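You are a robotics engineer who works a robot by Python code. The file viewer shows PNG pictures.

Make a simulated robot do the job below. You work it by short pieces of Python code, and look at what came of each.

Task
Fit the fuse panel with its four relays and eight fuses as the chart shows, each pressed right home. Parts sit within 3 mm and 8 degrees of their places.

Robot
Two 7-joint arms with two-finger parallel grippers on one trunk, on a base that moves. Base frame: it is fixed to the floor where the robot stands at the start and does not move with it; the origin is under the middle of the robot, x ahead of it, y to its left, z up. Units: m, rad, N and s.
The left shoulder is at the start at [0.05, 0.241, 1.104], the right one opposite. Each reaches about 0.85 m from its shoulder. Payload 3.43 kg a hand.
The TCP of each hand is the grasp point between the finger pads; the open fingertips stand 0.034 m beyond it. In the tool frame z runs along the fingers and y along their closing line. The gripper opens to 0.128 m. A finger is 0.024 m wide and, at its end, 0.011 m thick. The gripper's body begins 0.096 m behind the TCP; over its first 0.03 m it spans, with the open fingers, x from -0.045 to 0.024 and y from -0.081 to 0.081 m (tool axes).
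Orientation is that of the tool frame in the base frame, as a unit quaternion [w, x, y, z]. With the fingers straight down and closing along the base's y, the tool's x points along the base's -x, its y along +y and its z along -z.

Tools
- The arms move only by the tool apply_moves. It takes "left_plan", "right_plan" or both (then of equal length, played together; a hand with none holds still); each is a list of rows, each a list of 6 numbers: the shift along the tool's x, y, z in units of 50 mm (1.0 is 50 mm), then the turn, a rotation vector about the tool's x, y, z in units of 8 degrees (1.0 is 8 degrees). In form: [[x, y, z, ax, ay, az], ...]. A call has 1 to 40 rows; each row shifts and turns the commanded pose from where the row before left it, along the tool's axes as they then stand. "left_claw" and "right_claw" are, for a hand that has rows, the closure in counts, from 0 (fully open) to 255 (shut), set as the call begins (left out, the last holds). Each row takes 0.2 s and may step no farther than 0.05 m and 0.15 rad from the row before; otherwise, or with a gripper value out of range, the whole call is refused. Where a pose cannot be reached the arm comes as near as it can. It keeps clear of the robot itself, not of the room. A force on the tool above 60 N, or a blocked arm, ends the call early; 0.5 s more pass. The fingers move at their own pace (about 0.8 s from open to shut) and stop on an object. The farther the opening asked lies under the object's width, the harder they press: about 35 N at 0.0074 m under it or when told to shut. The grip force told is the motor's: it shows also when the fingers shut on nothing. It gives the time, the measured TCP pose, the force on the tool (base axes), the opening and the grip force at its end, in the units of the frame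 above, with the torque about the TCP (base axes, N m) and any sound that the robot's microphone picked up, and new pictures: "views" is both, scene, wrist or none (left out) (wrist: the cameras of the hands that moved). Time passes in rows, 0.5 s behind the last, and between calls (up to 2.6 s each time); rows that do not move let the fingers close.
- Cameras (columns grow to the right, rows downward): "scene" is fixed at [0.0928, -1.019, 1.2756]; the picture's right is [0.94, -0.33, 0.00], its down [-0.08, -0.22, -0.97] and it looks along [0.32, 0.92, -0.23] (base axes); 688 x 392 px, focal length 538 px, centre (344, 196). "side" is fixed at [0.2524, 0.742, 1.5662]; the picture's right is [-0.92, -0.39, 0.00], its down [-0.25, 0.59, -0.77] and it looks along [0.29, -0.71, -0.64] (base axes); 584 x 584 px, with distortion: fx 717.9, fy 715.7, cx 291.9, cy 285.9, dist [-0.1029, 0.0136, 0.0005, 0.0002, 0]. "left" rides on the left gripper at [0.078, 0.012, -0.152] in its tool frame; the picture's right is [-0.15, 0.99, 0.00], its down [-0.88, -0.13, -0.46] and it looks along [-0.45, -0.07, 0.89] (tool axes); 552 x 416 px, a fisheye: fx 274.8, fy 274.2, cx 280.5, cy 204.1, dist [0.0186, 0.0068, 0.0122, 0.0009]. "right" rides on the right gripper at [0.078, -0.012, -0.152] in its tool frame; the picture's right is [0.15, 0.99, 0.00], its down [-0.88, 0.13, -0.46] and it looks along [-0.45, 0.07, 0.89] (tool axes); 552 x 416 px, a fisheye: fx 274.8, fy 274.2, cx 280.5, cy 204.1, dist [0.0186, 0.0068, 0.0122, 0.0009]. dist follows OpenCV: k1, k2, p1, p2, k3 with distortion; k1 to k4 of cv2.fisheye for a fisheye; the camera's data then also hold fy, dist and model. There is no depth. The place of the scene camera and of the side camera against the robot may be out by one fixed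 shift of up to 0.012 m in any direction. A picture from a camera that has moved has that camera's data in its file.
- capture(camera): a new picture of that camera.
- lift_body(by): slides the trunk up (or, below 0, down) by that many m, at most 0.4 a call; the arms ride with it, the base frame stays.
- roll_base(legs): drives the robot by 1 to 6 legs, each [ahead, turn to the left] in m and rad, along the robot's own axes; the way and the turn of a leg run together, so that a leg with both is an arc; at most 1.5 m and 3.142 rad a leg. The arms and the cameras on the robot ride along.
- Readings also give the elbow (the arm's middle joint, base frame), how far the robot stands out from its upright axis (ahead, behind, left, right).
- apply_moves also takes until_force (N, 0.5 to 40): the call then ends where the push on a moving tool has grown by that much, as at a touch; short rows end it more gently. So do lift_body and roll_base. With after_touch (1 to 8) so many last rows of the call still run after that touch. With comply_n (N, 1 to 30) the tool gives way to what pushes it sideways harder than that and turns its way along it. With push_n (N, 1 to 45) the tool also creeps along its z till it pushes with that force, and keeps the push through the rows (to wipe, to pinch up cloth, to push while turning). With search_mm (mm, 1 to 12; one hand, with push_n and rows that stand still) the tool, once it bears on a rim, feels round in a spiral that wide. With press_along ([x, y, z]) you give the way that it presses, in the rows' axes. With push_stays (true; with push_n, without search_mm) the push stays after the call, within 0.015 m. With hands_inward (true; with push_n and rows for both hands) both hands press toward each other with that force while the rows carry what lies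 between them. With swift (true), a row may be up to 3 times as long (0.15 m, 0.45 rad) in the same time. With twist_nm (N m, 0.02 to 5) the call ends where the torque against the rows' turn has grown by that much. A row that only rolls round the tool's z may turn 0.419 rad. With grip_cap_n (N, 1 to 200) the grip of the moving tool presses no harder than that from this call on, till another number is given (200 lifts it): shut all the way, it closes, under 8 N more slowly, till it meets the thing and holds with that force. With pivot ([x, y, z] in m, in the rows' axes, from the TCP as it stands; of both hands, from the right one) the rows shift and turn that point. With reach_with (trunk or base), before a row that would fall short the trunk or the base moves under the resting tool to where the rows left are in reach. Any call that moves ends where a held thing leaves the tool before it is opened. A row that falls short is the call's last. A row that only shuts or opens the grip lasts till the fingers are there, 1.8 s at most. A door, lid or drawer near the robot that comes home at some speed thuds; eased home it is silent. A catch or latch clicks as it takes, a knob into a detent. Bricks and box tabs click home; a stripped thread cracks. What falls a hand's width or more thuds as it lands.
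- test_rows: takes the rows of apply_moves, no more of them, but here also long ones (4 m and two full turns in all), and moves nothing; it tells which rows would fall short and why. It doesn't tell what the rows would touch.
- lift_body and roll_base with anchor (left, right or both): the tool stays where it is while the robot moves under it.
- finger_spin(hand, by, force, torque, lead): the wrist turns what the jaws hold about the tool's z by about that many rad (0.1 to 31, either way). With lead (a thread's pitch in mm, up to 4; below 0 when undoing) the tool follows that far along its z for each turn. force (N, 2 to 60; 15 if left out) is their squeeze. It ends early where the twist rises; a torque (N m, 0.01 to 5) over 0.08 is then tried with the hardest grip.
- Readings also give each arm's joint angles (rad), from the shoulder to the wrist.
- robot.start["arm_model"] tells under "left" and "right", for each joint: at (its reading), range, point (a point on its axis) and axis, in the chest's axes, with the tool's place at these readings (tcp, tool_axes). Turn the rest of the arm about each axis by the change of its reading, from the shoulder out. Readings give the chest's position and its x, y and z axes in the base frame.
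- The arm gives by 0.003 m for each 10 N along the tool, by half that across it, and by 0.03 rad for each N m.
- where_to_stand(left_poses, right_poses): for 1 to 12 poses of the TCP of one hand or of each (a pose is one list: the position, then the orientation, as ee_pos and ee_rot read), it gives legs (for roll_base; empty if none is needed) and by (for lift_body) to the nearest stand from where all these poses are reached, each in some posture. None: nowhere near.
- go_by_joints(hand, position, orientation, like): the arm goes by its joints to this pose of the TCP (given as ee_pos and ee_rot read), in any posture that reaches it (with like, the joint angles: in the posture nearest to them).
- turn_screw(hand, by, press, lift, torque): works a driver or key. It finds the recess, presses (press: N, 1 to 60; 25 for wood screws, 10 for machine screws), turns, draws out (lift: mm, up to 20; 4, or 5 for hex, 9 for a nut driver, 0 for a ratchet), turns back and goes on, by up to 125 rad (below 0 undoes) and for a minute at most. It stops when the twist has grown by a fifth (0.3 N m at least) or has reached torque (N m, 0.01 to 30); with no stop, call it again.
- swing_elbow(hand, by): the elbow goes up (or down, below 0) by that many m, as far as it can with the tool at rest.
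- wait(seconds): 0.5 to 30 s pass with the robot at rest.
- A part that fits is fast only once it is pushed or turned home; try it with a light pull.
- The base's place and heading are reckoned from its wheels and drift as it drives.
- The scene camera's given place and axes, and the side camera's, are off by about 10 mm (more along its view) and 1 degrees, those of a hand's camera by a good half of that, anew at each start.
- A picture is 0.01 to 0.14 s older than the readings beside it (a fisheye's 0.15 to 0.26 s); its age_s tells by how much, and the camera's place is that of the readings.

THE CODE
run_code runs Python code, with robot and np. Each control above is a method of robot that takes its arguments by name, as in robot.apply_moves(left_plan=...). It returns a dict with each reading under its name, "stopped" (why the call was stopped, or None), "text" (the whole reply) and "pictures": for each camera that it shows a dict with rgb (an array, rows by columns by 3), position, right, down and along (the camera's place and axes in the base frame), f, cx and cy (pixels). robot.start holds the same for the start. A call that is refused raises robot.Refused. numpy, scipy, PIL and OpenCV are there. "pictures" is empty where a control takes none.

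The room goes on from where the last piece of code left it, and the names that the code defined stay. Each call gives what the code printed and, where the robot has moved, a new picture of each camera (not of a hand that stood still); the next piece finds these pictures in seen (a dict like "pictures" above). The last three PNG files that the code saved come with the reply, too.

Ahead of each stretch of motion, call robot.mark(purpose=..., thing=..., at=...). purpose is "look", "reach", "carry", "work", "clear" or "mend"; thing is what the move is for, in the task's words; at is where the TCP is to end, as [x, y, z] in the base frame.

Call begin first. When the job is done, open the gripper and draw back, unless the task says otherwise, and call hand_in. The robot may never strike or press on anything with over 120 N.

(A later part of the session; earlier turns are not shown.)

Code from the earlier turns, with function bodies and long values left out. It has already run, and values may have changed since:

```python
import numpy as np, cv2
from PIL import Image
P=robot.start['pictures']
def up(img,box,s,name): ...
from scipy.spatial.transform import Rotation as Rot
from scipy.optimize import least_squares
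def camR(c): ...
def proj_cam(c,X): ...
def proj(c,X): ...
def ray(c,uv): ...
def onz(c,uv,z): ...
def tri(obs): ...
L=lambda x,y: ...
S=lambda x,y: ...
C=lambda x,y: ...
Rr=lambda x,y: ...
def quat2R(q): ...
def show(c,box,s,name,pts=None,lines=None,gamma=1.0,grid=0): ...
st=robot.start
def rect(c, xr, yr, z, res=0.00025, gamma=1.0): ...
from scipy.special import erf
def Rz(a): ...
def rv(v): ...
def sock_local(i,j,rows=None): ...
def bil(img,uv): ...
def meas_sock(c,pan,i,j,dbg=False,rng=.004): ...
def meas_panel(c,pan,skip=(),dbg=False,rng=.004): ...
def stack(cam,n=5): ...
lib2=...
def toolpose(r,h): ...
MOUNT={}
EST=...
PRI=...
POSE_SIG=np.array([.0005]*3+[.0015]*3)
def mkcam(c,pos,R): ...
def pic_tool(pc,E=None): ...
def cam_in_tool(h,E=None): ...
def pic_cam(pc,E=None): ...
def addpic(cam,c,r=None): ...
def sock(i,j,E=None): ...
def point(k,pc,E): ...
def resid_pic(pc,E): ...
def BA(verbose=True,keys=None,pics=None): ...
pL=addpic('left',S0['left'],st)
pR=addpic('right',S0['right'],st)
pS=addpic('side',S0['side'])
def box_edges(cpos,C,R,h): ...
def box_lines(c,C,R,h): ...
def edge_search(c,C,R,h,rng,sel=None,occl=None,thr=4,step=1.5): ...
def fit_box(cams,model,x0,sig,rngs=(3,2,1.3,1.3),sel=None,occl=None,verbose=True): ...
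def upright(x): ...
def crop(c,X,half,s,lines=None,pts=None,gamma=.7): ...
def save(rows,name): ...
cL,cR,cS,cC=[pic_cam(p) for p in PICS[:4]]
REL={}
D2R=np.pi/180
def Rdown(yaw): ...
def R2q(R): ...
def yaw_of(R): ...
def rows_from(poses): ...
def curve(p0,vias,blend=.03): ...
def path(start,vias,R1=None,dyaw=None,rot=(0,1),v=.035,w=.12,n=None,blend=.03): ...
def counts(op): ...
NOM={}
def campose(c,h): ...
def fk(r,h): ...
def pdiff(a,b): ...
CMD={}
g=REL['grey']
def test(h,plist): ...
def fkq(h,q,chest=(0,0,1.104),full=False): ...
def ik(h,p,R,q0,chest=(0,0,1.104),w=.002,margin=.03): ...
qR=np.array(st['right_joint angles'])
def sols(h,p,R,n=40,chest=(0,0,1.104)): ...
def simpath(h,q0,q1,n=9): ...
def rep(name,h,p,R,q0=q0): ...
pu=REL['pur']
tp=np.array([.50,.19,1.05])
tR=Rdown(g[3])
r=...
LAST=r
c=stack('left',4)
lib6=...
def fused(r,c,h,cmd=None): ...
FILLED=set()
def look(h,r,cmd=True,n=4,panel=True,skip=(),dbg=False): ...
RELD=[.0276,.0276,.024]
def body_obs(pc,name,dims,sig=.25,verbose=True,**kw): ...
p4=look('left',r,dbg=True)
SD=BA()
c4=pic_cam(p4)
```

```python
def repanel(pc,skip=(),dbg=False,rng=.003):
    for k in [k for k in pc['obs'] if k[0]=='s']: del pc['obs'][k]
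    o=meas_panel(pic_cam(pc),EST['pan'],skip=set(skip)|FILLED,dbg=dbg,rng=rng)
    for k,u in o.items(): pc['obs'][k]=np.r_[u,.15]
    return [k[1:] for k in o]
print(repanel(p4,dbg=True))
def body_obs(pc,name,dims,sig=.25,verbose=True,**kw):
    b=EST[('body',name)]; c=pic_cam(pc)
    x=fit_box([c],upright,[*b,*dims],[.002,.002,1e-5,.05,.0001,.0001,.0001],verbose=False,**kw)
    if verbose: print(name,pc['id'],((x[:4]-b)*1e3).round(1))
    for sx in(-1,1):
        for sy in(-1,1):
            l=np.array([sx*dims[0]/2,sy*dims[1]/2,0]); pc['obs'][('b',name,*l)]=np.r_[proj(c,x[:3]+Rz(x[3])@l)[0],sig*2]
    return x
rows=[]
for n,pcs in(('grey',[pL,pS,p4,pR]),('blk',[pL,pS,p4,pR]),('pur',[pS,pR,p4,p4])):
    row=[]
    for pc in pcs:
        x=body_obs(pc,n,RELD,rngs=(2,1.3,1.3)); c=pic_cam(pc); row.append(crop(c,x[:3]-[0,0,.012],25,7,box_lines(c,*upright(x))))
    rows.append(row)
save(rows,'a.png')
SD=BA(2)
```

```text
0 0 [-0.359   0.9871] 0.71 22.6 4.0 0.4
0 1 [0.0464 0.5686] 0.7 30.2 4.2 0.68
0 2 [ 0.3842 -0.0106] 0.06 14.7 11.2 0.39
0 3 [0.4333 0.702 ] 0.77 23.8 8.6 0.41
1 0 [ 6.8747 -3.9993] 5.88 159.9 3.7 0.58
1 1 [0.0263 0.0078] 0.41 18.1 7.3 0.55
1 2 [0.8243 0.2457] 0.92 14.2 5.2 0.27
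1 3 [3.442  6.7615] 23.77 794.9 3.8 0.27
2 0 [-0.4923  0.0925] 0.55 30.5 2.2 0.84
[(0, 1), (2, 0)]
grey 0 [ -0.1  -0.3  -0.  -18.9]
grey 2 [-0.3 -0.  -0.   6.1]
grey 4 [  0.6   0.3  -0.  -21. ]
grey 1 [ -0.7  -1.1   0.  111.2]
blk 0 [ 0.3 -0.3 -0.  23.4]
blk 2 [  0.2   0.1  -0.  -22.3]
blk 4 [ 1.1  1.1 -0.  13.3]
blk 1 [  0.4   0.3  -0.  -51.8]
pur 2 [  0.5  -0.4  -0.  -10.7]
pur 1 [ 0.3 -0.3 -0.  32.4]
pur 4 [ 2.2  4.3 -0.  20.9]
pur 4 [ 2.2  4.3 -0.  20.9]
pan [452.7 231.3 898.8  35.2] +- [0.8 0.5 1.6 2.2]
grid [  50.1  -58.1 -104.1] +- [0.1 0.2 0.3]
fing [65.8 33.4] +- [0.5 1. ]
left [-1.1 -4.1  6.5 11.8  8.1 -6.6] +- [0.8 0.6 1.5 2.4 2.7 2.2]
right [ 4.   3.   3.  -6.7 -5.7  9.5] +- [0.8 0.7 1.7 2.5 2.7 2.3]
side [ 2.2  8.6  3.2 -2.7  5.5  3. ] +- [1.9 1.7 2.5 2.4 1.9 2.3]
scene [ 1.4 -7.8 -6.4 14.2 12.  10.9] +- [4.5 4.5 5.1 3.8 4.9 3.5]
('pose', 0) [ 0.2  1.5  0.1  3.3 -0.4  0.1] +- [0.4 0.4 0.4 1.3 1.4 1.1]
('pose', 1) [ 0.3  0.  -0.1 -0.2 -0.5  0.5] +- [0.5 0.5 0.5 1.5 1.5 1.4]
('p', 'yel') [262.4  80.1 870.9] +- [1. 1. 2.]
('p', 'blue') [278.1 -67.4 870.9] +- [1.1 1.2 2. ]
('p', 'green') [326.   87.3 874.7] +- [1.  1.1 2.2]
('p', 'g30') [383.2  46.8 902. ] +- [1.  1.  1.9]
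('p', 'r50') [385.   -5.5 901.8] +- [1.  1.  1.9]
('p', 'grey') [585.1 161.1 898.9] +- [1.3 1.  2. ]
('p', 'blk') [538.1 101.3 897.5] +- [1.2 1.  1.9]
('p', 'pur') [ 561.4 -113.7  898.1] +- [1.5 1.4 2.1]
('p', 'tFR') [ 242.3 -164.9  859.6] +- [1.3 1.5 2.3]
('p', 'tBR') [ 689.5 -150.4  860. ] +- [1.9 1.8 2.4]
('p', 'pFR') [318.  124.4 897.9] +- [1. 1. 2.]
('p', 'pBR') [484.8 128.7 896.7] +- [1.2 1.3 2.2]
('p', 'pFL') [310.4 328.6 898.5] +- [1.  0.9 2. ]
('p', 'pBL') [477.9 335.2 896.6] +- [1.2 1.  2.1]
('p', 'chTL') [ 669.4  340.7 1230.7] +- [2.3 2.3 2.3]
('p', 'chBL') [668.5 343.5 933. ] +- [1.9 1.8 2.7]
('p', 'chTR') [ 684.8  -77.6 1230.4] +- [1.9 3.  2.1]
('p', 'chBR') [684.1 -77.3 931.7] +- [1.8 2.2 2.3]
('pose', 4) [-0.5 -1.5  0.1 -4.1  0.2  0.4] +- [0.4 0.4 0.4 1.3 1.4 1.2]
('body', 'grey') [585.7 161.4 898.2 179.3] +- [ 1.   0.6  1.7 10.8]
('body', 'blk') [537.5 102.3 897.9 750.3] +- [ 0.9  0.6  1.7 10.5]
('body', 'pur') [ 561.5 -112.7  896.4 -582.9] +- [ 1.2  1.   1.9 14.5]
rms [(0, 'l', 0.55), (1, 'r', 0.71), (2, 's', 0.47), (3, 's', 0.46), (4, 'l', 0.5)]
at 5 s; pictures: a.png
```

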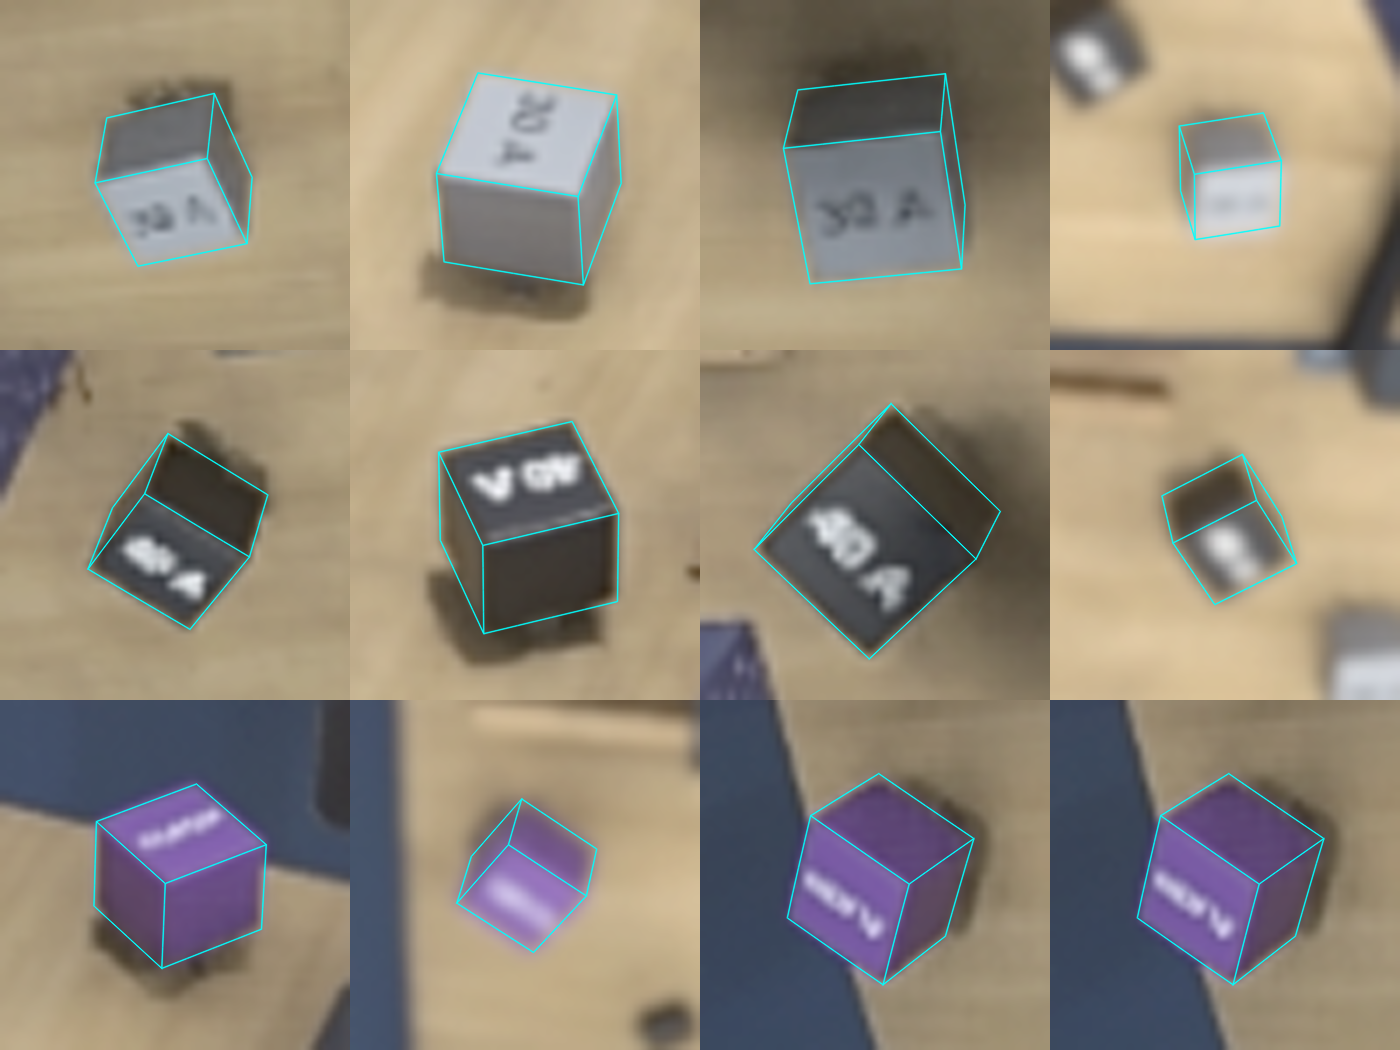

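```python
lib7=r'''
def pic_tool(pc,E=None):
    E=E or EST; d=E.get(('pose',pc['id']),np.zeros(6)); p,R=pc['pose']
    if 'J' not in pc:
        a,B,pts,ax=fkq(pc['cam'],pc['r'][pc['cam']+'_joint angles'],full=True); pc['J']=np.r_[np.cross(ax,a-pts).T,ax.T]
    d=d+pc['J']@E['dq'+pc['cam']]
    return p+d[:3],rv(d[3:])@R
def meas_sock(c,pan,i,j,dbg=False,off0=(0,0),hide=None):
    R=Rz(pan[3]); C0=pan[:3]+R@sock_local(i,j)
    hx,hy=((.0157,.0167) if i==0 else (.0062,.0167)); off=np.array(off0,float)
    W=C0+np.array([[sx*(hx+.004)+off[0],sy*(hy+.005)+off[1],0] for sx in(-1,0,1) for sy in(-1,0,1)])@R.T
    if ((W-c['position'])@camR(c))[:,2].min()<.02: return None
    uv=proj(c,W); H,Wd=c['rgb'].shape[:2]
    if uv.min()<-2 or uv[:,0].max()>Wd+1 or uv[:,1].max()>H+1: return None
    u0,v0=np.maximum(uv.min(0).astype(int),0); u1,v1=np.minimum(uv.max(0).astype(int)+1,[Wd,H])
    U,V=np.meshgrid(np.arange(u0,u1),np.arange(v0,v1)); px=np.c_[U.ravel(),V.ravel()]
    Q=((onz(c,px,pan[2])-C0)@R)[:,:2]; val=c['rgb'][px[:,1],px[:,0]].astype(float).mean(1)
    good=val<235
    if hide is not None: good&=~hide[px[:,1],px[:,0]]
    mmpx=np.linalg.norm(C0-c['position'])/c['f']
    for it in range(2):
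        q=Q-off
        m=(q[:,0]<hx+.0028)&(q[:,0]>-hx-(.0009 if i==0 else .002))&(abs(q[:,1])<hy+.0032)
        m&=~((abs(q[:,0])<hx-.003)&(abs(q[:,1])<hy-.0027)); tot=m.sum(); m&=good
        if m.sum()<30 or m.sum()<.7*tot: return None
        Qm=Q[m]; vm=val[m]; x_,y_=(Qm*50).T; B=np.c_[x_*0+1,x_,y_,x_*x_,x_*y_,y_*y_]; wt=np.ones(len(vm))
        def f(p,full=False):
            s=abs(p[2])*mmpx+1e-5; x=Qm[:,0]-p[0]*1e-3; y=Qm[:,1]-p[1]*1e-3
            b=.25*(erf((hx-x)/s)+erf((hx+x)/s))*(erf((hy-y)/s)+erf((hy+y)/s))
            A=np.c_[b,B,b*x_,b*y_]; w=np.linalg.lstsq(A,vm,rcond=None)[0]
            return w if full else A@w-vm
        s=least_squares(f,[off[0]*1e3,off[1]*1e3,.75],loss='soft_l1',f_scale=4,bounds=([-20,-20,.45],[20,20,2.2])); off=s.x[:2]*1e-3
    w=f(s.x,True); rms=np.sqrt(np.mean(f(s.x)**2))
    if dbg: print(i,j,(off*1e3).round(2),s.x[2].round(2),w[0].round(1),rms.round(1))
    if w[0]<6 or rms>.22*w[0] or abs(off-off0).max()>.0025: return None
    return proj(c,C0+R@np.r_[off,0])[0]
def coarse(c,pan,skip,rng,hide=None):
    res=.0005; xs=np.arange(-.115-rng,.02+rng,res); ys=np.arange(-.097-rng,.097+rng,res); X,Y=np.meshgrid(xs,ys,indexing='ij')
    W=pan[:3]+np.c_[X.ravel(),Y.ravel(),0*X.ravel()]@Rz(pan[3]).T; uv=proj(c,W).reshape(*X.shape,2)
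    g=c['rgb'].astype(np.float32).mean(2); ok=np.ones_like(g) if hide is None else (~hide).astype(np.float32)
    im=bil(g,uv); ok=cv2.erode((bil(ok,uv)>.99).astype(np.uint8),np.ones((9,9)))
    hp=np.clip(im-cv2.GaussianBlur(im,(0,0),3),-6,6)*ok; T=np.zeros_like(im)
    for i in range(3):
        for j in range(4):
            if (i,j) in skip: continue
            s=sock_local(i,j); T+=(abs(X-s[0])<(.0157 if i==0 else .0062))&(abs(Y-s[1])<.0167)
    T=T-cv2.GaussianBlur(T,(0,0),3); n=int(round(rng/res))
    cc=cv2.matchTemplate(hp.astype(np.float32),T[n:-n,n:-n].astype(np.float32),cv2.TM_CCORR); k=np.unravel_index(cc.argmax(),cc.shape)
    return (np.array(k)-n)*res
def meas_panel(c,pan,skip=(),dbg=False,rng=.005,hide=None):
    off=coarse(c,pan,skip,rng,hide); o={}
    if dbg: print('coarse',off)
    for i in range(3):
        for j in range(4):
            if (i,j) in skip: continue
            u=meas_sock(c,pan,i,j,dbg,off,hide)
            if u is not None: o[('s',i,j)]=u
    return o
def repanel(pc,skip=(),dbg=False,rng=.005,hide=None):
    for k in [k for k in pc['obs'] if k[0]=='s']: del pc['obs'][k]
    o=meas_panel(pic_cam(pc),EST['pan'],skip=set(skip)|FILLED,dbg=dbg,rng=rng,hide=hide)
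    for k,u in o.items(): pc['obs'][k]=np.r_[u,.15]
    return [k[1:] for k in o]
def look(h,r,cmd=True,n=4):
    c=stack(h,n); pc=addpic(h,c,r); pc['pose']=fused(r,c,h,CMD[h] if cmd else None); pc['cmd']=CMD[h]
    print('pic',pc['id'],'read',pdiff(toolpose(r,h),CMD[h]),'cam',pdiff(campose(c,h),CMD[h]),'fk',pdiff(fk(r,h),CMD[h]))
    return pc
'''
exec(lib7)
exec(lib2[lib2.index('def BA('):].replace("d={pc['cam'],('pose',pc['id'])}","d={pc['cam'],'dq'+pc['cam'],('pose',pc['id'])}").replace("{'fing',('pose',k[3])}","{'fing','dqleft','dqright',('pose',k[3])}"))
for h in NOM: EST['dq'+h]=np.zeros(7); PRI['dq'+h]=(np.zeros(7),np.full(7,.003))
POSE_SIG[:]=[.0007]*3+[.002]*3
for pc in(pL,p4,pS,pR): print(repanel(pc,dbg=pc is p4))
SD=BA()
for k in EST:
    if k[0] in('pose','body'): print(k,(EST[k]*1e3).round(1))
for pc in (pL,p4,pR): print(pdiff(pic_tool(pc),pc['pose']))
```

```text
[(0, 0), (0, 1), (0, 2), (0, 3), (1, 0), (1, 1), (1, 2), (1, 3), (2, 0), (2, 1), (2, 2), (2, 3)]
coarse [0. 0.]
0 0 [-0.12  0.49] 0.76 24.4 1.6
0 1 [-0.03  0.04] 0.64 29.7 2.5
0 2 [-0.18  0.07] 0.65 17.8 3.6
0 3 [-0.05 -0.05] 0.89 22.6 2.2
1 0 [0.34 0.22] 1.28 21.4 5.7
1 1 [-0.06 -0.03] 0.57 24.7 2.0
1 2 [ 0.13 -0.13] 0.88 14.1 1.8
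2 0 [-0.08  0.15] 0.55 31.5 1.5
2 1 [ 0.13 -0.22] 0.57 30.8 1.6
2 2 [ 0.32 -0.15] 0.67 26.3 1.5
2 3 [ 0.52 -0.09] 0.71 21.7 1.4
[(0, 0), (0, 1), (0, 2), (0, 3), (1, 1), (1, 2), (2, 0), (2, 1), (2, 2), (2, 3)]
[(0, 0), (0, 1), (0, 2), (0, 3), (1, 0), (1, 1), (1, 2), (2, 0), (2, 1), (2, 2), (2, 3)]
[(1, 2), (2, 2), (2, 3)]
pan [451.4 228.9 899.5  32.4] +- [1.1 1.1 2.  3. ]
grid [  50.1  -57.9 -103.9] +- [0.1 0.2 0.3]
fing [65.9 33.5] +- [0.5 1. ]
left [-1.6 -4.1  6.3 11.7 10.9 -5.6] +- [0.9 0.8 1.5 3.3 3.7 2.8]
right [ 3.3  3.1  2.1 -7.1 -0.6 11.9] +- [1.1 1.1 1.7 4.5 4.6 3.6]
side [ 3.2  8.3  0.2 -6.8  5.7 -0.3] +- [2.3 2.1 2.5 1.9 1.8 3. ]
scene [-1.2 -5.4 -2.8 11.7 13.5  8.8] +- [4.8 4.7 5.2 3.8 5.  3.8]
dqleft [-0.9 -0.6  4.7  1.3  2.7 -0.1  0.9] +- [2.5 1.5 2.5 2.3 2.6 2.7 2.7]
dqright [-0.2  0.6 -1.3  0.5 -1.9  1.2 -0.7] +- [2.7 2.6 2.6 2.7 2.6 2.6 2.8]
rms [(0, 'l', 0.53), (1, 'r', 0.71), (2, 's', 0.46), (3, 's', 0.47), (4, 'l', 0.45)]
('pose', 0) [ 0.3  1.5  0.2  3.3 -0.7  0. ]
('pose', 1) [ 0.4 -0.1 -0.1 -0.3 -0.4  0.3]
('pose', 4) [-0.7 -1.4 -0.1 -4.5  1.1  0.4]
('body', 'grey') [584.1 158.4 898.8 176.5]
('body', 'blk') [535.8  99.6 898.7 747.4]
('body', 'pur') [ 558.6 -114.7  898.7 -585.4]
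[-0.4  0.1  0.7  0.2 -0.7 -2.8]
[-1.4 -3.3  0.7 -9.   1.5 -2.7]
[ 1.  -0.7 -0.4 -2.4 -1.8 -0.7]
at 5 s; pictures: none, as the robot has not moved
```

```python
lib8=r'''
LOG=[]
def brief(r,hs):
    for h in hs: print(h,'t',r['time'],'pos',r[h+'_ee_pos'],'F',r[h+'_contact_force'],'M',r[h+'_moment'],'open',r[h+'_opening'],'grip',r[h+'_gripper_force'],'q',np.round(r[h+'_joint angles'],2),'chest z',r['chest position'][2])
    known=('time','left_','right_','trunk travel','robot x','stands out','chest ')
    ex=[l for l in r['text'].split('\n') if not l.startswith(known)]
    if ex or r['stopped']: print('  >>',r['stopped'],ex)
def run(left=None,right=None,lop=None,rop=None,check=True,**kw):
    global LAST
    pl={h:list(p) for h,p in(('left',left),('right',right)) if p is not None}; n=max(len(p) for p in pl.values())
    for h in pl: pl[h]+=[pl[h][-1]]*(n-len(pl[h]))
    a={h+'_plan':rows_from(p) for h,p in pl.items()}
    if check:
        t=robot.test_rows(**a)['text']
        if 'fall short' in t: raise RuntimeError(t)
    if lop is not None: a['left_claw']=counts(lop)
    if rop is not None: a['right_claw']=counts(rop)
    r=robot.apply_moves(**a,**kw); LAST=r; LOG.append(r)
    for h in pl: CMD[h]=pl[h][-1]
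    brief(r,pl); return r
def hold(h,n): return [CMD[h]]*(n+1)
def tool_err(pc):
    """true tool pose minus commanded, at that picture"""
    p,R=pic_tool(pc); return p-pc['cmd'][0],R@pc['cmd'][1].T
def cmd_for(pc,p,R):
    dp,dR=tool_err(pc); return np.array(p)-dp,dR.T@R
'''
exec(lib8)
b=EST[('body','grey')]
tp,tR=cmd_for(p4,[b[0],b[1],b[2]+.034+.016],Rdown(b[3]))
print(tp,pdiff((tp,tR),(tp,Rdown(b[3]))))
pp=path(CMD['left'],[tp+[0,0,.03],tp],tR,v=.025)
print(len(pp),robot.test_rows(left_plan=rows_from(pp))['text'])
r=run(left=pp,lop=.048)
p5=look('left',r)
```

```text
[0.5854 0.1617 0.9481] [ 0.   0.   0.   6.3 -3.   4.5]
9 every row is in reach
left t 7.3 pos [0.5863, 0.1615, 0.9468] F [0.5, 0.4, 0.0] M [0.01, 0.01, 0.03] open 0.0482 grip 0.0 q [ 1.84  0.35 -1.82  1.05 -1.28  1.57 -2.3 ] chest z 1.1016
  >> None ["left joints allow a turn about the tool's z of: [0.698, -5.411]"]
pic 5 read [ 0.9 -0.2 -1.3  3.8  1.9 -4.7] cam [ 2.1 -0.4 -1.5  3.1 -0.5 -2.3] fk [ 2.1 -1.4 -2.3  2.   0.2 -5.8]
at 7 s; pictures: scene, left, side
```

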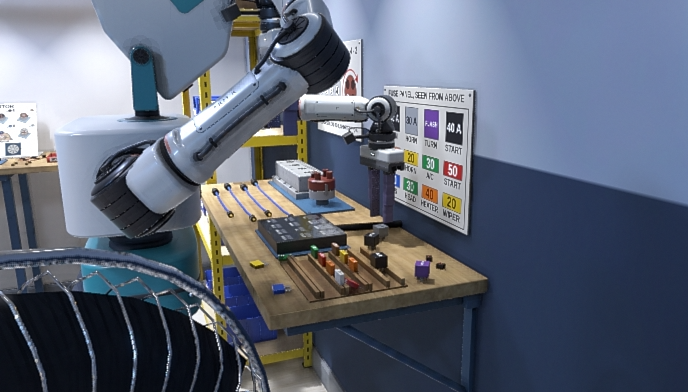

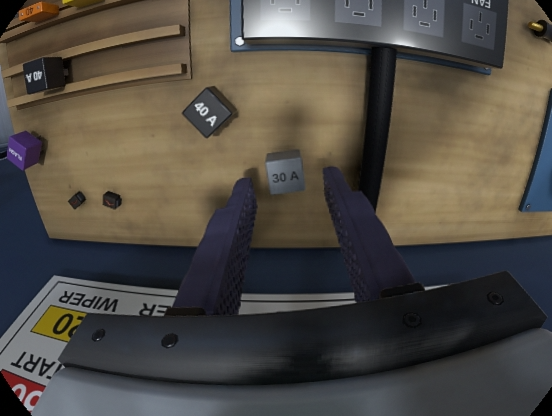

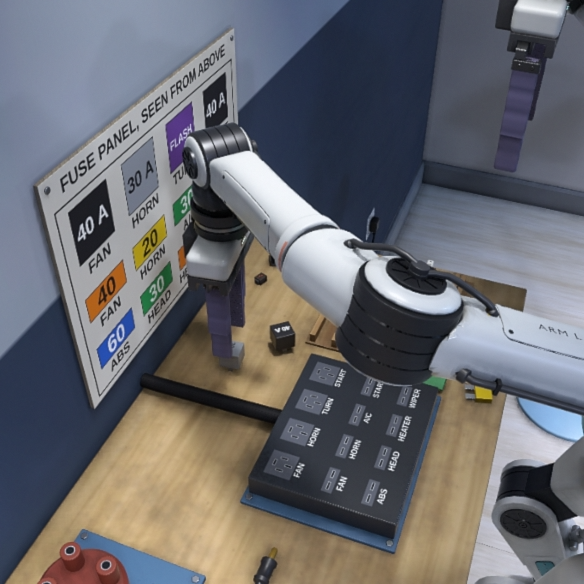

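```python
p5['pose']=fused(r,p5['c'],'left',None)
for n in('grey','blk','pur'): body_obs(p5,n,RELD,rngs=(4,2,1.3))
SD=BA(False)
for n in('grey','blk','pur'): body_obs(p5,n,RELD,rngs=(2,1.3))
print(repanel(p5,dbg=True))
SD=BA()
def fingpts(pc):
    return np.array([point(('f',sx,sy,pc['id']),pc,EST) for sx in(1,-1) for sy in(-1,1)])
c=pic_cam(p5); b=EST[('body','grey')]
show(c,(220,130,360,240),9,'a.png',pts=proj(c,fingpts(p5)),lines=box_lines(c,*upright([*b,*RELD])),gamma=.55)
def in_tool(pc,X): p,R=pic_tool(pc); return (np.array(X)-p)@R
print(in_tool(p5,b[:3]),np.degrees(b[3]-yaw_of(pic_tool(p5)[1])),pdiff(pic_tool(p5),p5['pose']),b,pic_tool(p5)[1][:,2])
```

```text
grey 5 [-0.9 -1.5 -0.   3.1]
blk 5 [-0.3 -1.7 -0.   0.5]
pur 5 [ 0.4 -0.7 -0.  -1.7]
grey 5 [-0.1 -0.  -0.   0.5]
blk 5 [ 0.  -0.1 -0.  -1.2]
pur 5 [ 0.1  0.1 -0.  -2.7]
coarse [ 0.0015 -0.0015]
[]
pan [451.5 228.9 899.1  31.2] +- [1.1 1.  1.9 2.9]
grid [  50.1  -57.9 -103.9] +- [0.1 0.1 0.2]
fing [65.9 33.5] +- [0.5 1. ]
left [-1.8 -3.6  6.3 13.3 11.9 -3.9] +- [0.9 0.7 1.5 3.1 3.6 2.7]
right [ 3.2  3.2  2.  -6.8  0.2 12.4] +- [1.1 1.1 1.7 4.5 4.6 3.5]
side [ 3.8  8.6 -0.3 -7.   5.7 -1.4] +- [2.3 1.9 2.4 1.9 1.8 2.9]
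scene [-2.1 -5.8 -3.2 11.9 13.8  8. ] +- [4.8 4.4 5.2 3.8 5.  3.8]
dqleft [-0.3 -0.4  3.3  1.5  2.2 -0.6 -0.1] +- [2.3 1.3 2.3 2.2 2.5 2.6 2.6]
dqright [-0.2  0.8 -1.3  0.3 -1.7  1.3 -0.4] +- [2.7 2.6 2.6 2.7 2.6 2.6 2.8]
rms [(0, 'l', 0.53), (1, 'r', 0.7), (2, 's', 0.47), (3, 's', 0.47), (4, 'l', 0.45), (5, 'l', 0.15)]
[ 0.0032 -0.0017  0.0491] 0.20017659636873156 [-0.3 -1.2  0.8 -4.6  0.2 -4.4] [0.5839 0.1582 0.8984 0.1758] [ 0.0022  0.0047 -1.    ]
at 7 s; pictures: a.png
```

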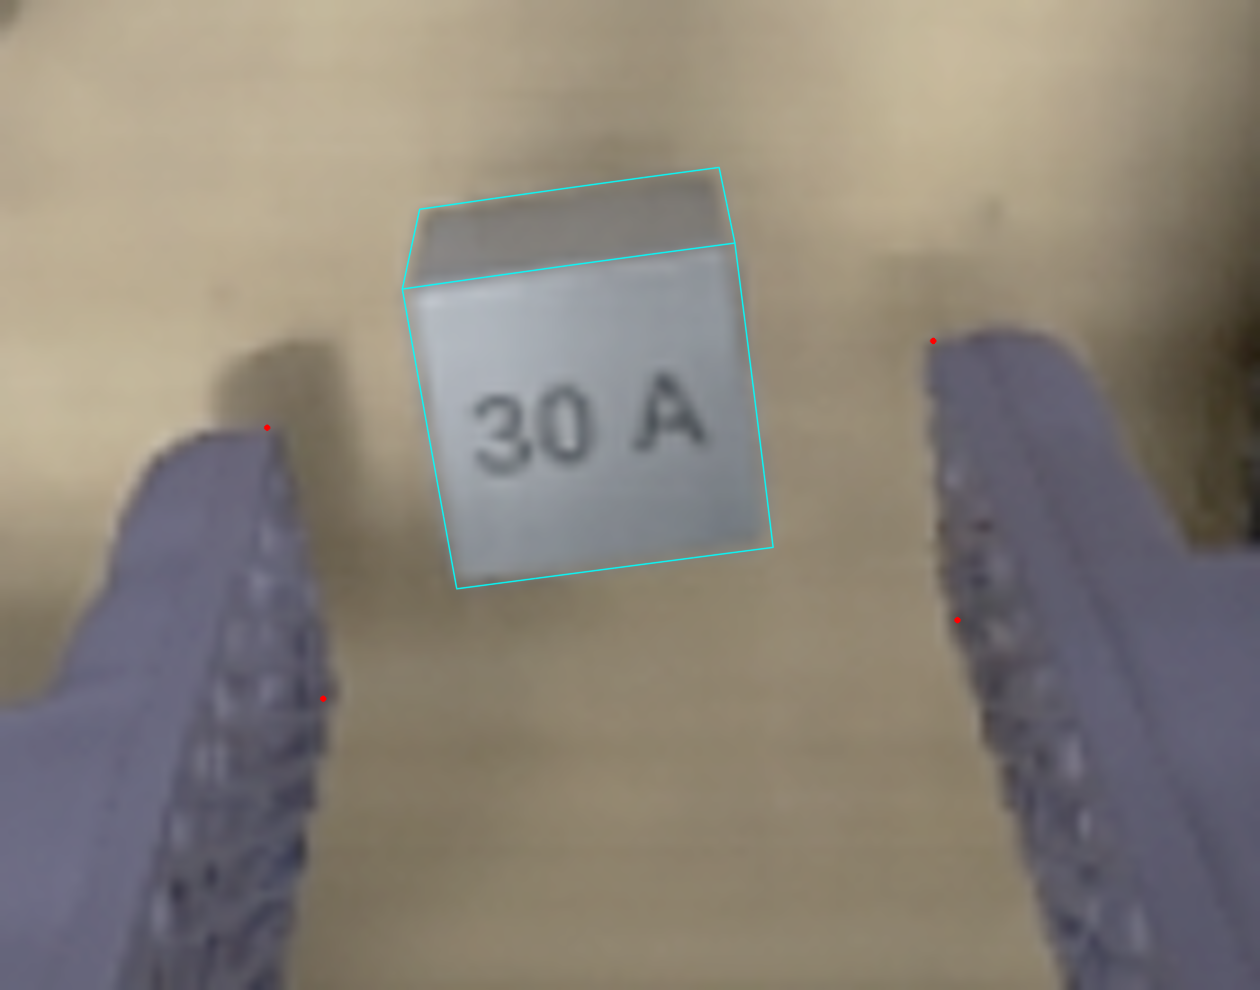

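```python
for k,u in {(1,-1):(250.3,177.5),(-1,-1):(256.8,207.1),(1,1):(322.4,167.8),(-1,1):(324.6,197.3)}.items(): p5['obs'][('f',*k,5)]=np.r_[u,.6]
PRI['fing']=(np.array([.0645,.034]),np.array([.0015,.0015]))
SD=BA(); b=EST[('body','grey')]
print(in_tool(p5,b[:3]),b,pic_tool(p5)[1][:,2])
tp,tR=cmd_for(p5,b[:3]+[0,0,.016],Rdown(b[3]))
print(tp-CMD['left'][0])
pp=path(CMD['left'],[tp+[0,0,.02],tp],tR,v=.012)
r=run(left=pp)
r=run(left=hold('left',3),lop=0.,views='wrist')
p6=look('left',r,cmd=False)
```

```text
pan [452.1 228.8 898.5  31.3] +- [1.  1.  1.9 2.9]
grid [  50.1  -57.9 -103.8] +- [0.1 0.1 0.2]
fing [65.1 32.6] +- [0.3 1.3]
left [-2.3 -3.8  6.9 12.9 11.1 -3.3] +- [0.7 0.7 1.5 3.1 3.5 2.5]
right [ 2.4  3.3  3.  -6.7  0.  12.5] +- [1.  1.1 1.6 4.5 4.6 3.5]
side [ 4.5  8.3 -0.9 -6.7  5.7 -1.3] +- [2.2 1.9 2.4 1.9 1.8 2.9]
scene [-1.5 -5.4 -3.8 11.8 13.9  7.9] +- [4.7 4.4 5.1 3.8 5.  3.8]
dqleft [-0.5 -0.4  3.1  1.3  2.4 -0.7  0.3] +- [2.3 1.3 2.3 2.2 2.5 2.6 2.6]
dqright [ 0.   0.8 -1.1  0.3 -1.4  1.3 -0.4] +- [2.7 2.6 2.6 2.7 2.6 2.6 2.8]
rms [(0, 'l', 0.57), (1, 'r', 0.7), (2, 's', 0.43), (3, 's', 0.47), (4, 'l', 0.46), (5, 'l', 0.54)]
[ 0.0026 -0.0018  0.0496] [0.5845 0.1582 0.8978 0.1757] [ 0.0019  0.0045 -1.    ]
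[-0.0021 -0.002  -0.0336]
left t 8.7 pos [0.583, 0.1612, 0.9139] F [-0.5, -0.2, -0.3] M [-0.04, 0.02, 0.0] open 0.0482 grip 0.1 q [ 1.8   0.37 -1.83  1.1  -1.3   1.51 -2.27] chest z 1.1016
  >> None ["left joints allow a turn about the tool's z of: [0.698, -5.411]"]
left t 9.9 pos [0.583, 0.1612, 0.9138] F [-0.6, 0.0, -1.2] M [0.05, 0.02, 0.02] open 0.0267 grip 35.0 q [ 1.8   0.37 -1.83  1.1  -1.3   1.51 -2.27] chest z 1.1016
  >> None ["left joints allow a turn about the tool's z of: [0.698, -5.411]"]
pic 6 read [-0.3  1.5 -0.7 -1.8  1.1  0.4] cam [ 1.1 -1.3  0.3  0.   1.9  5. ] fk [ 1.  -1.  -1.  -1.4  1.1  0.9]
at 10 s; pictures: scene, left, side
```

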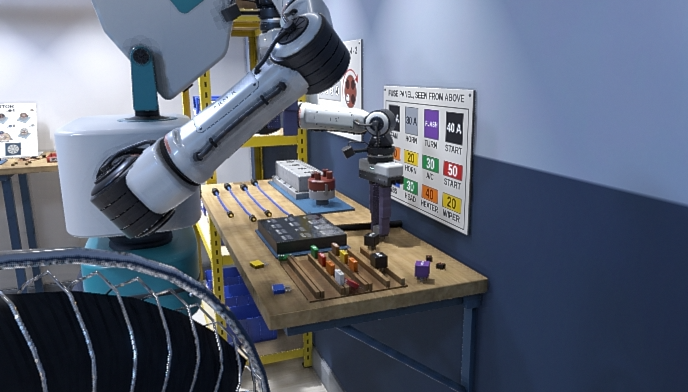

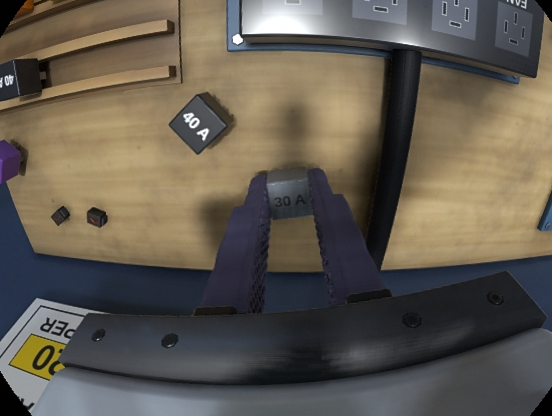

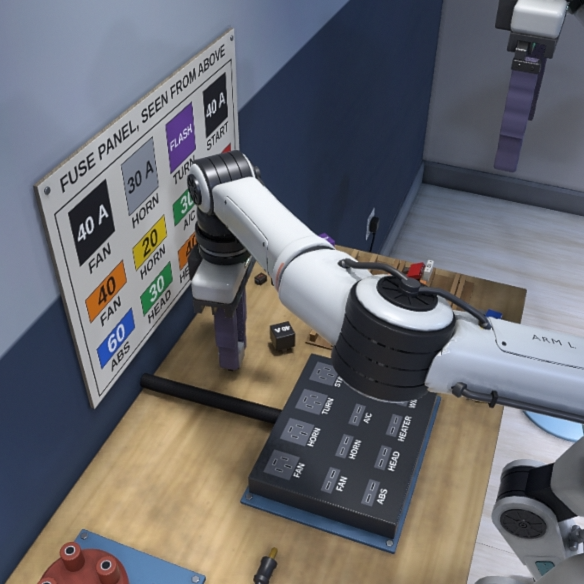

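```python
p6['pose']=fused(r,p6['c'],'left',CMD['left'])
body_obs(p6,'blk',RELD,rngs=(3,2,1.3))
SD=BA(False)
def toolcam(pc):
    t,Rc=cam_in_tool(pc['cam']); return mkcam(pc['c'],t,Rc)
def held(x):  # top centre in the tool frame, rotation vector, sizes; local z points up (tool -z)
    R=rv(x[3:6])@np.diag([-1.,1,-1]); h=np.array(x[6:9])/2
    return np.array(x[:3])-R[:,2]*h[2],R,h
ct=toolcam(p6); b=EST[('body','grey')]; t0=in_tool(p6,b[:3]); print(t0)
selx=lambda p,q,s:p[1]!=q[1]
hx=fit_box([ct],held,[t0[0],0,t0[2],0,0,0,*RELD],[.002,.0003,.0005,.003,.003,.005,.0005,.0001,.0005],sel=selx)
save([[crop(ct,hx[:3],35,12,box_lines(ct,*held(hx)),gamma=.5),crop(ct,hx[:3],35,12,gamma=.5)]],'a.png')
robot.mark(purpose='carry',thing='grey 30 A relay',at=(sock(0,1)+[0,0,.04]).tolist())
yawT=EST['pan'][3]+np.pi
tp=sock(0,1)+[0,0,.0605]; tp,tR=cmd_for(p6,tp,Rdown(yawT))[0],Rdown(yawT)
p0=CMD['left'][0]
pp=path(CMD['left'],[p0+[0,0,.065],[tp[0],tp[1],p0[2]+.07],tp],tR,dyaw=yawT-yaw_of(CMD['left'][1]),rot=(.25,.9),v=.025,w=.135)
print(len(pp))
r=run(left=pp)
p7=look('left',r)
```

```text
blk 6 [ 0.2 -0.2 -0.  11.5]
[-0.0016 -0.0001  0.017 ]
fit [-1.6 -0.  17.   0.5  1.  -2.1 27.1 27.6 24.3] sd [0.2 0.3 0.5 3.  3.1 4.2 0.1 0.1 0.4] n [80] rms px 0.32
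29
left t 15.9 pos [0.4516, 0.2567, 0.9583] F [0.7, 0.9, -0.2] M [0.03, -0.02, 0.01] open 0.0267 grip 34.9 q [ 2.25  0.82 -2.18  1.8  -1.15  1.41  0.83] chest z 1.1035
  >> None ["left joints allow a turn about the tool's z of: [3.84, -2.269]"]
pic 7 read [-0.1  1.1 -0.4  0.  -0.   0.8] cam [-0.5 -0.   0.7  0.7 -2.8  3.2] fk [-1.1  0.6 -0.3  0.7 -2.3 -0.8]
at 16 s; pictures: scene, left, side, a.png
```

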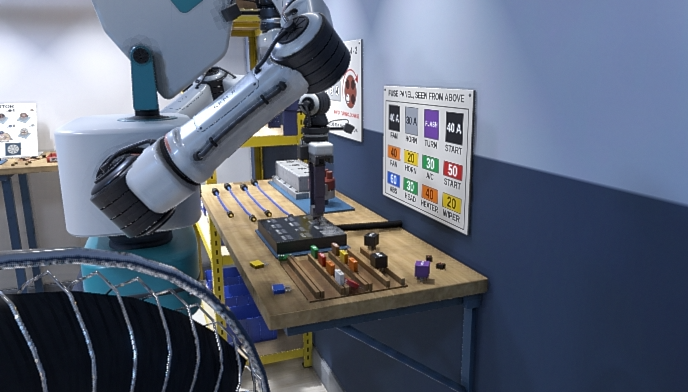

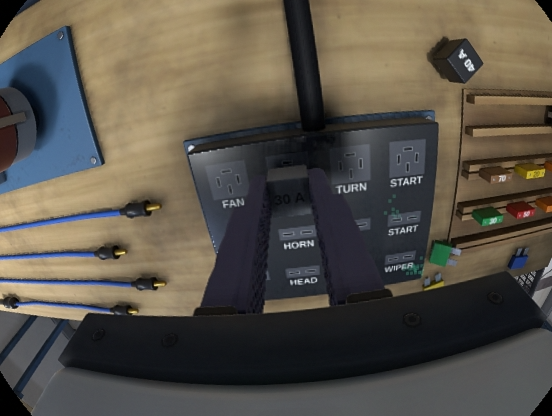

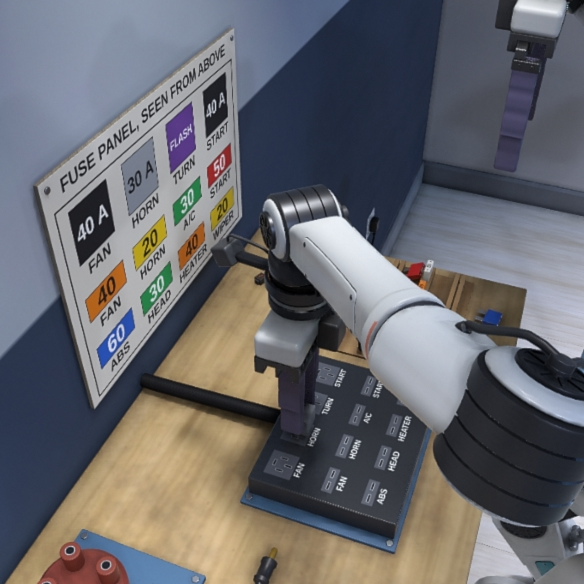

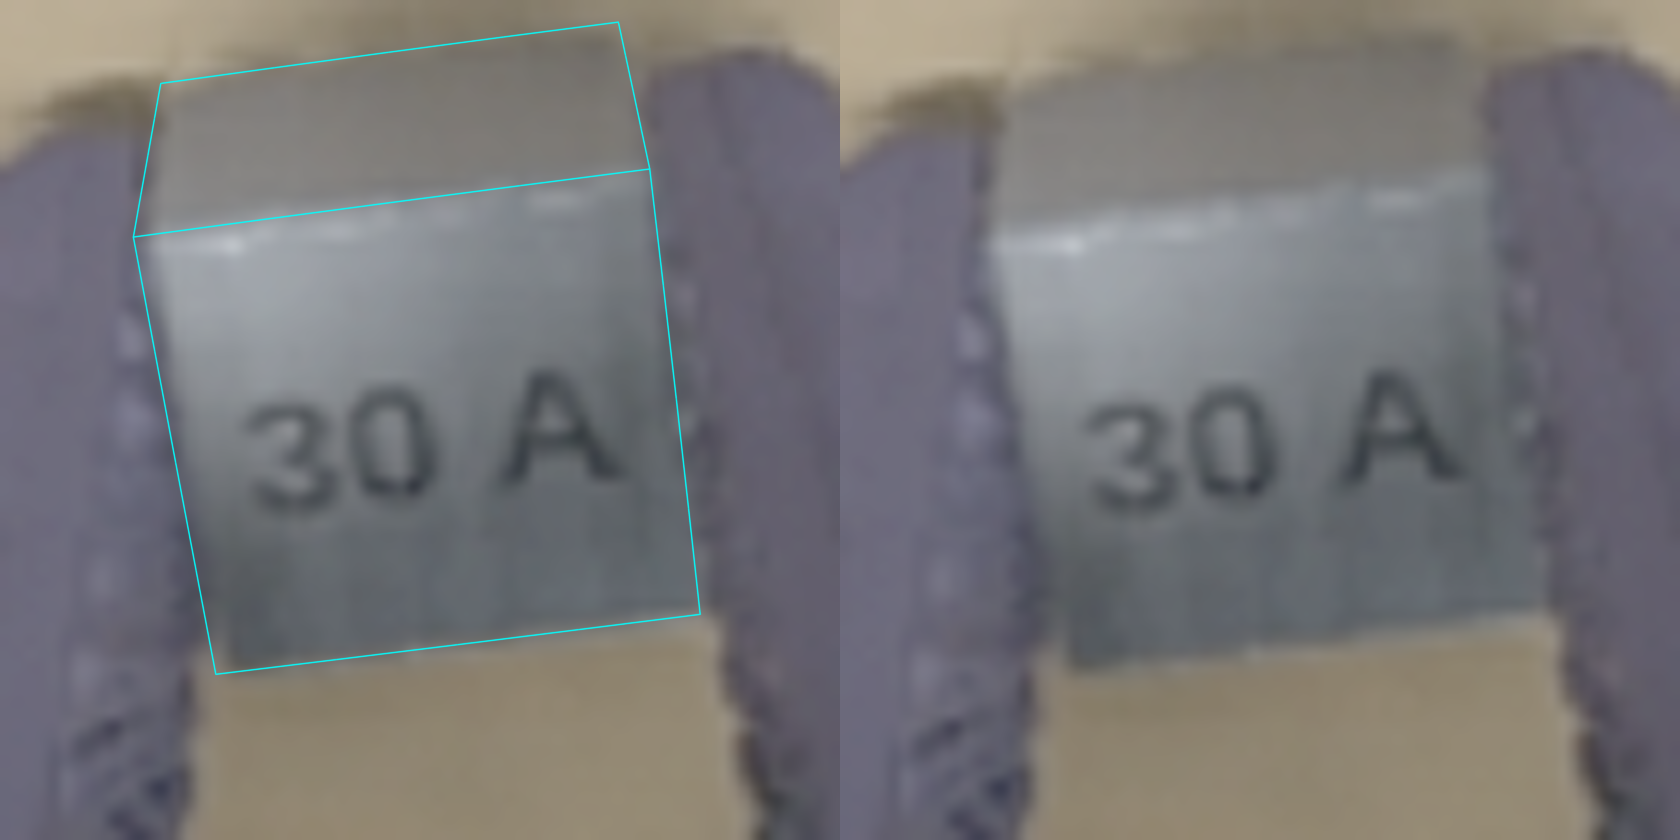

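```python
lib9=r'''
def hidemask(pc,heldbox=None):
    ct=toolcam(pc); op=pc['r'][pc['cam']+'_opening']; m=np.zeros(pc['c']['rgb'].shape[:2],np.uint8)
    def hull(X): cv2.fillConvexPoly(m,cv2.convexHull(proj(ct,np.array(X)).round().astype(np.int32)),1)
    for s in(-1,1):
        for z0,z1,t in((.010,.034,.012),(-.03,.012,.018),(-.09,-.03,.019)):
            hull([[x,s*y,z] for x in(-.0125,.0125) for y in(op/2,op/2+t) for z in(z0,z1)])
    if heldbox is not None:
        C,R,h=heldbox; hull([C+R@(h*np.array([a,b,c])) for a in(-1,1) for b in(-1,1) for c in(-1,1)])
    poly=np.array([[0,416],[60,345],[88,310],[280,308],[400,292],[510,266],[552,310],[552,416]])
    if pc['cam']=='right': poly=np.array([[0,416],[0,310],[62,266],[170,292],[300,308],[475,308],[500,345],[552,416]])
    cv2.fillPoly(m,[poly],1)
    return cv2.dilate(m,np.ones((3,3)))>0
def sock_lines(c,i,j):
    R=Rz(EST['pan'][3]); hx_,hy=((.0157,.0167) if i==0 else (.0062,.0167))
    return [proj(c,sock(i,j)+np.array([[hx_,hy,0],[hx_,-hy,0],[-hx_,-hy,0],[-hx_,hy,0],[hx_,hy,0]])@R.T)]
def all_sock_lines(c): return sum([sock_lines(c,i,j) for i in range(3) for j in range(4)],[])
'''
exec(lib9)
ct=toolcam(p6)
hx=fit_box([ct],held,[t0[0],0,t0[2],0,0,0,*RELD],[.002,.001,.0005,.003,.003,.005,.0005,.0005,.0005],rngs=(1.5,1.2))
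hm=hidemask(p7,held(hx))
print(repanel(p7,dbg=True,rng=.008,hide=hm))
SD=BA(False); print(repanel(p7,hide=hm))
EST[('body','blk')]
body_obs(p7,'blk',RELD,rngs=(3,2,1.3))
SD=BA()
c=pic_cam(p7)
show(c,(180,100,450,310),5,'a.png',lines=all_sock_lines(c)+box_lines(toolcam(p7),*held(hx)),gamma=.5)
print(in_tool(p7,sock(0,1)),hx[:3],np.degrees(EST['pan'][3]-yaw_of(pic_tool(p7)[1])),pic_tool(p7)[1][:,2],pdiff(pic_tool(p7),p7['pose']))
```

```text
fit [-1.7  0.4 17.1  0.8  1.2 -5.8 27.1 26.8 24.3] sd [0.2 0.1 0.5 3.  3.2 4.6 0.1 0.2 0.4] n [139] rms px 0.35
coarse [0.002 0.   ]
0 0 [ 1.77 -0.57] 1.02 20.2 2.1
0 2 [1.87 0.18] 1.19 21.6 5.3
0 3 [1.53 0.24] 0.89 37.3 2.9
1 1 [ 1.98 -0.44] 0.94 41.3 2.7
1 3 [2.   0.31] 0.89 38.6 5.2
2 1 [ 2.36 -0.36] 1.0 39.8 3.3
2 3 [2.36 0.5 ] 0.89 39.6 2.9
[(0, 0), (0, 3), (1, 1), (1, 3), (2, 1), (2, 3)]
[(0, 0), (0, 3), (1, 1), (1, 3), (2, 1), (2, 3)]
blk 7 [-0.1 -0.3 -0.  -3.2]
pan [452.6 228.5 897.6  30.9] +- [0.7 0.8 1.7 2.8]
grid [  50.1  -58.  -103.9] +- [0.1 0.1 0.2]
fing [65.  32.5] +- [0.2 1.3]
left [-2.3 -4.   7.3 12.  10.2 -3.5] +- [0.4 0.4 1.4 1.9 1.8 2.4]
right [ 2.4  3.3  3.3 -6.5 -0.5 12.6] +- [1.  1.1 1.6 4.4 4.5 3.5]
side [ 4.6  8.4 -1.2 -6.7  5.1 -1.6] +- [2.  1.6 2.3 1.8 1.8 2.8]
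scene [-1.9 -6.4 -4.2 11.6 13.3  7.6] +- [4.7 4.3 5.1 3.8 4.9 3.7]
dqleft [-0.4 -0.2  3.   1.5  3.2 -1.3  0.3] +- [2.1 1.3 2.1 2.1 1.8 2.1 2.5]
dqright [-0.1  0.9 -1.4  0.6 -1.5  1.6 -0.3] +- [2.6 2.6 2.6 2.6 2.6 2.5 2.8]
rms [(0, 'l', 0.56), (1, 'r', 0.71), (2, 's', 0.42), (3, 's', 0.47), (4, 'l', 0.48), (5, 'l', 0.55), (6, 'l', 0.3), (7, 'l', 0.32)]
[0.001  0.0006 0.0624] [-0.0017  0.0004  0.0171] 179.96569473126215 [ 0.0015 -0.004  -1.    ] [-0.8 -1.5  1.2 -4.5  0.1 -0.7]
at 16 s; pictures: a.png
```

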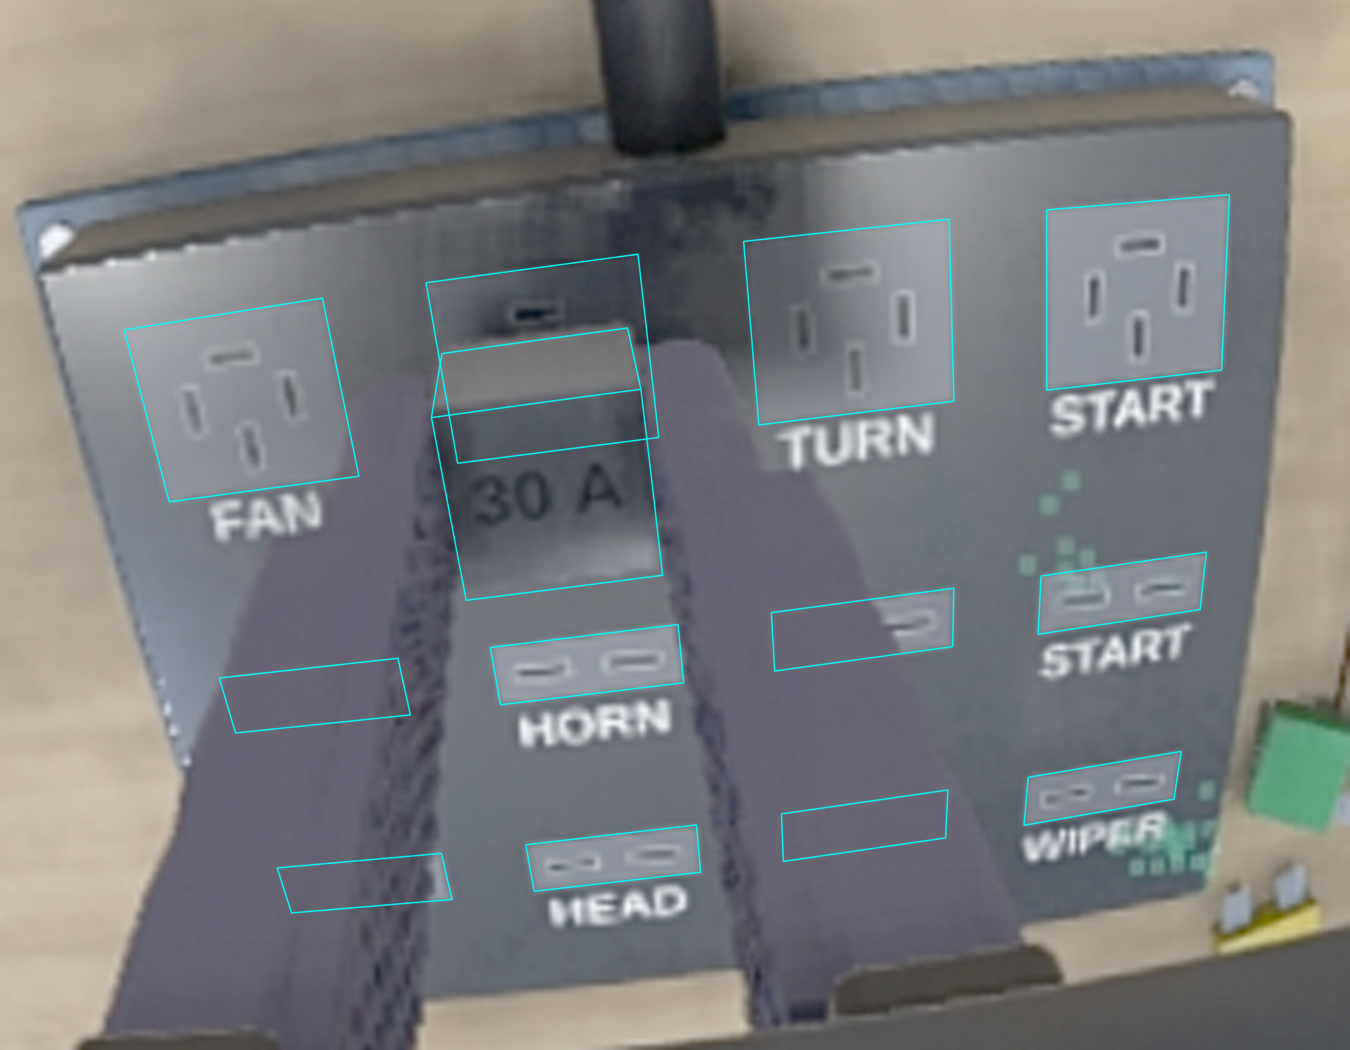

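```python
RH=.036
def seat_cmd(pc,i,j,hx,H,depth,level=False):
    """commanded TCP that puts the pin tips `depth` into the socket, at the present orientation"""
    p,R=pic_tool(pc); C,Rb,h=held(hx); tip=np.array(hx[:3])-Rb[:,2]*H
    return pc['cmd'][0]+(sock(i,j)-[0,0,depth])-(p+R@tip)
t1=seat_cmd(p7,0,1,hx,RH,-.004); t2=seat_cmd(p7,0,1,hx,RH,.014); R_=CMD['left'][1]
print(t1-CMD['left'][0],t1,t2)
pp=[CMD['left'],((CMD['left'][0]+t1)/2,R_),(t1,R_)]+[(p,R_) for p in np.linspace(t1,t2,13)[1:]]
r=run(left=pp,until_force=6)
print('depth',(t1[2]-.004-r['left_ee_pos'][2])*1e3)
p8=look('left',r,cmd=False)
```

```text
[ 0.0027 -0.0002 -0.0052] [0.4544 0.2553 0.9534] [0.4544 0.2553 0.9354]
left t 18.0 pos [0.4546, 0.2558, 0.9484] F [-0.8, 0.6, -0.7] M [0.02, -0.03, -0.03] open 0.0267 grip 35.2 q [ 2.23  0.82 -2.18  1.79 -1.17  1.39  0.83] chest z 1.1034
  >> stopped in row 8 (left hand): the force on the tool changed by as much as was asked; the commanded pose now lies on the row's line, as far along as the tool got ["left joints allow a turn about the tool's z of: [3.84, -2.269]", "stopped in row 8 (left hand): the force on the tool changed by as much as was asked; the commanded pose now lies on the row's line, as far along as the tool got"]
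depth 1.0437082239858064
pic 8 read [ 0.2  0.5 13.   2.   0.  -3.2] cam [-0.3  0.5 13.5  0.9 -3.3  2.1] fk [-0.7  0.9 13.9  2.4 -2.  -1. ]
at 18 s; pictures: scene, left, side
```

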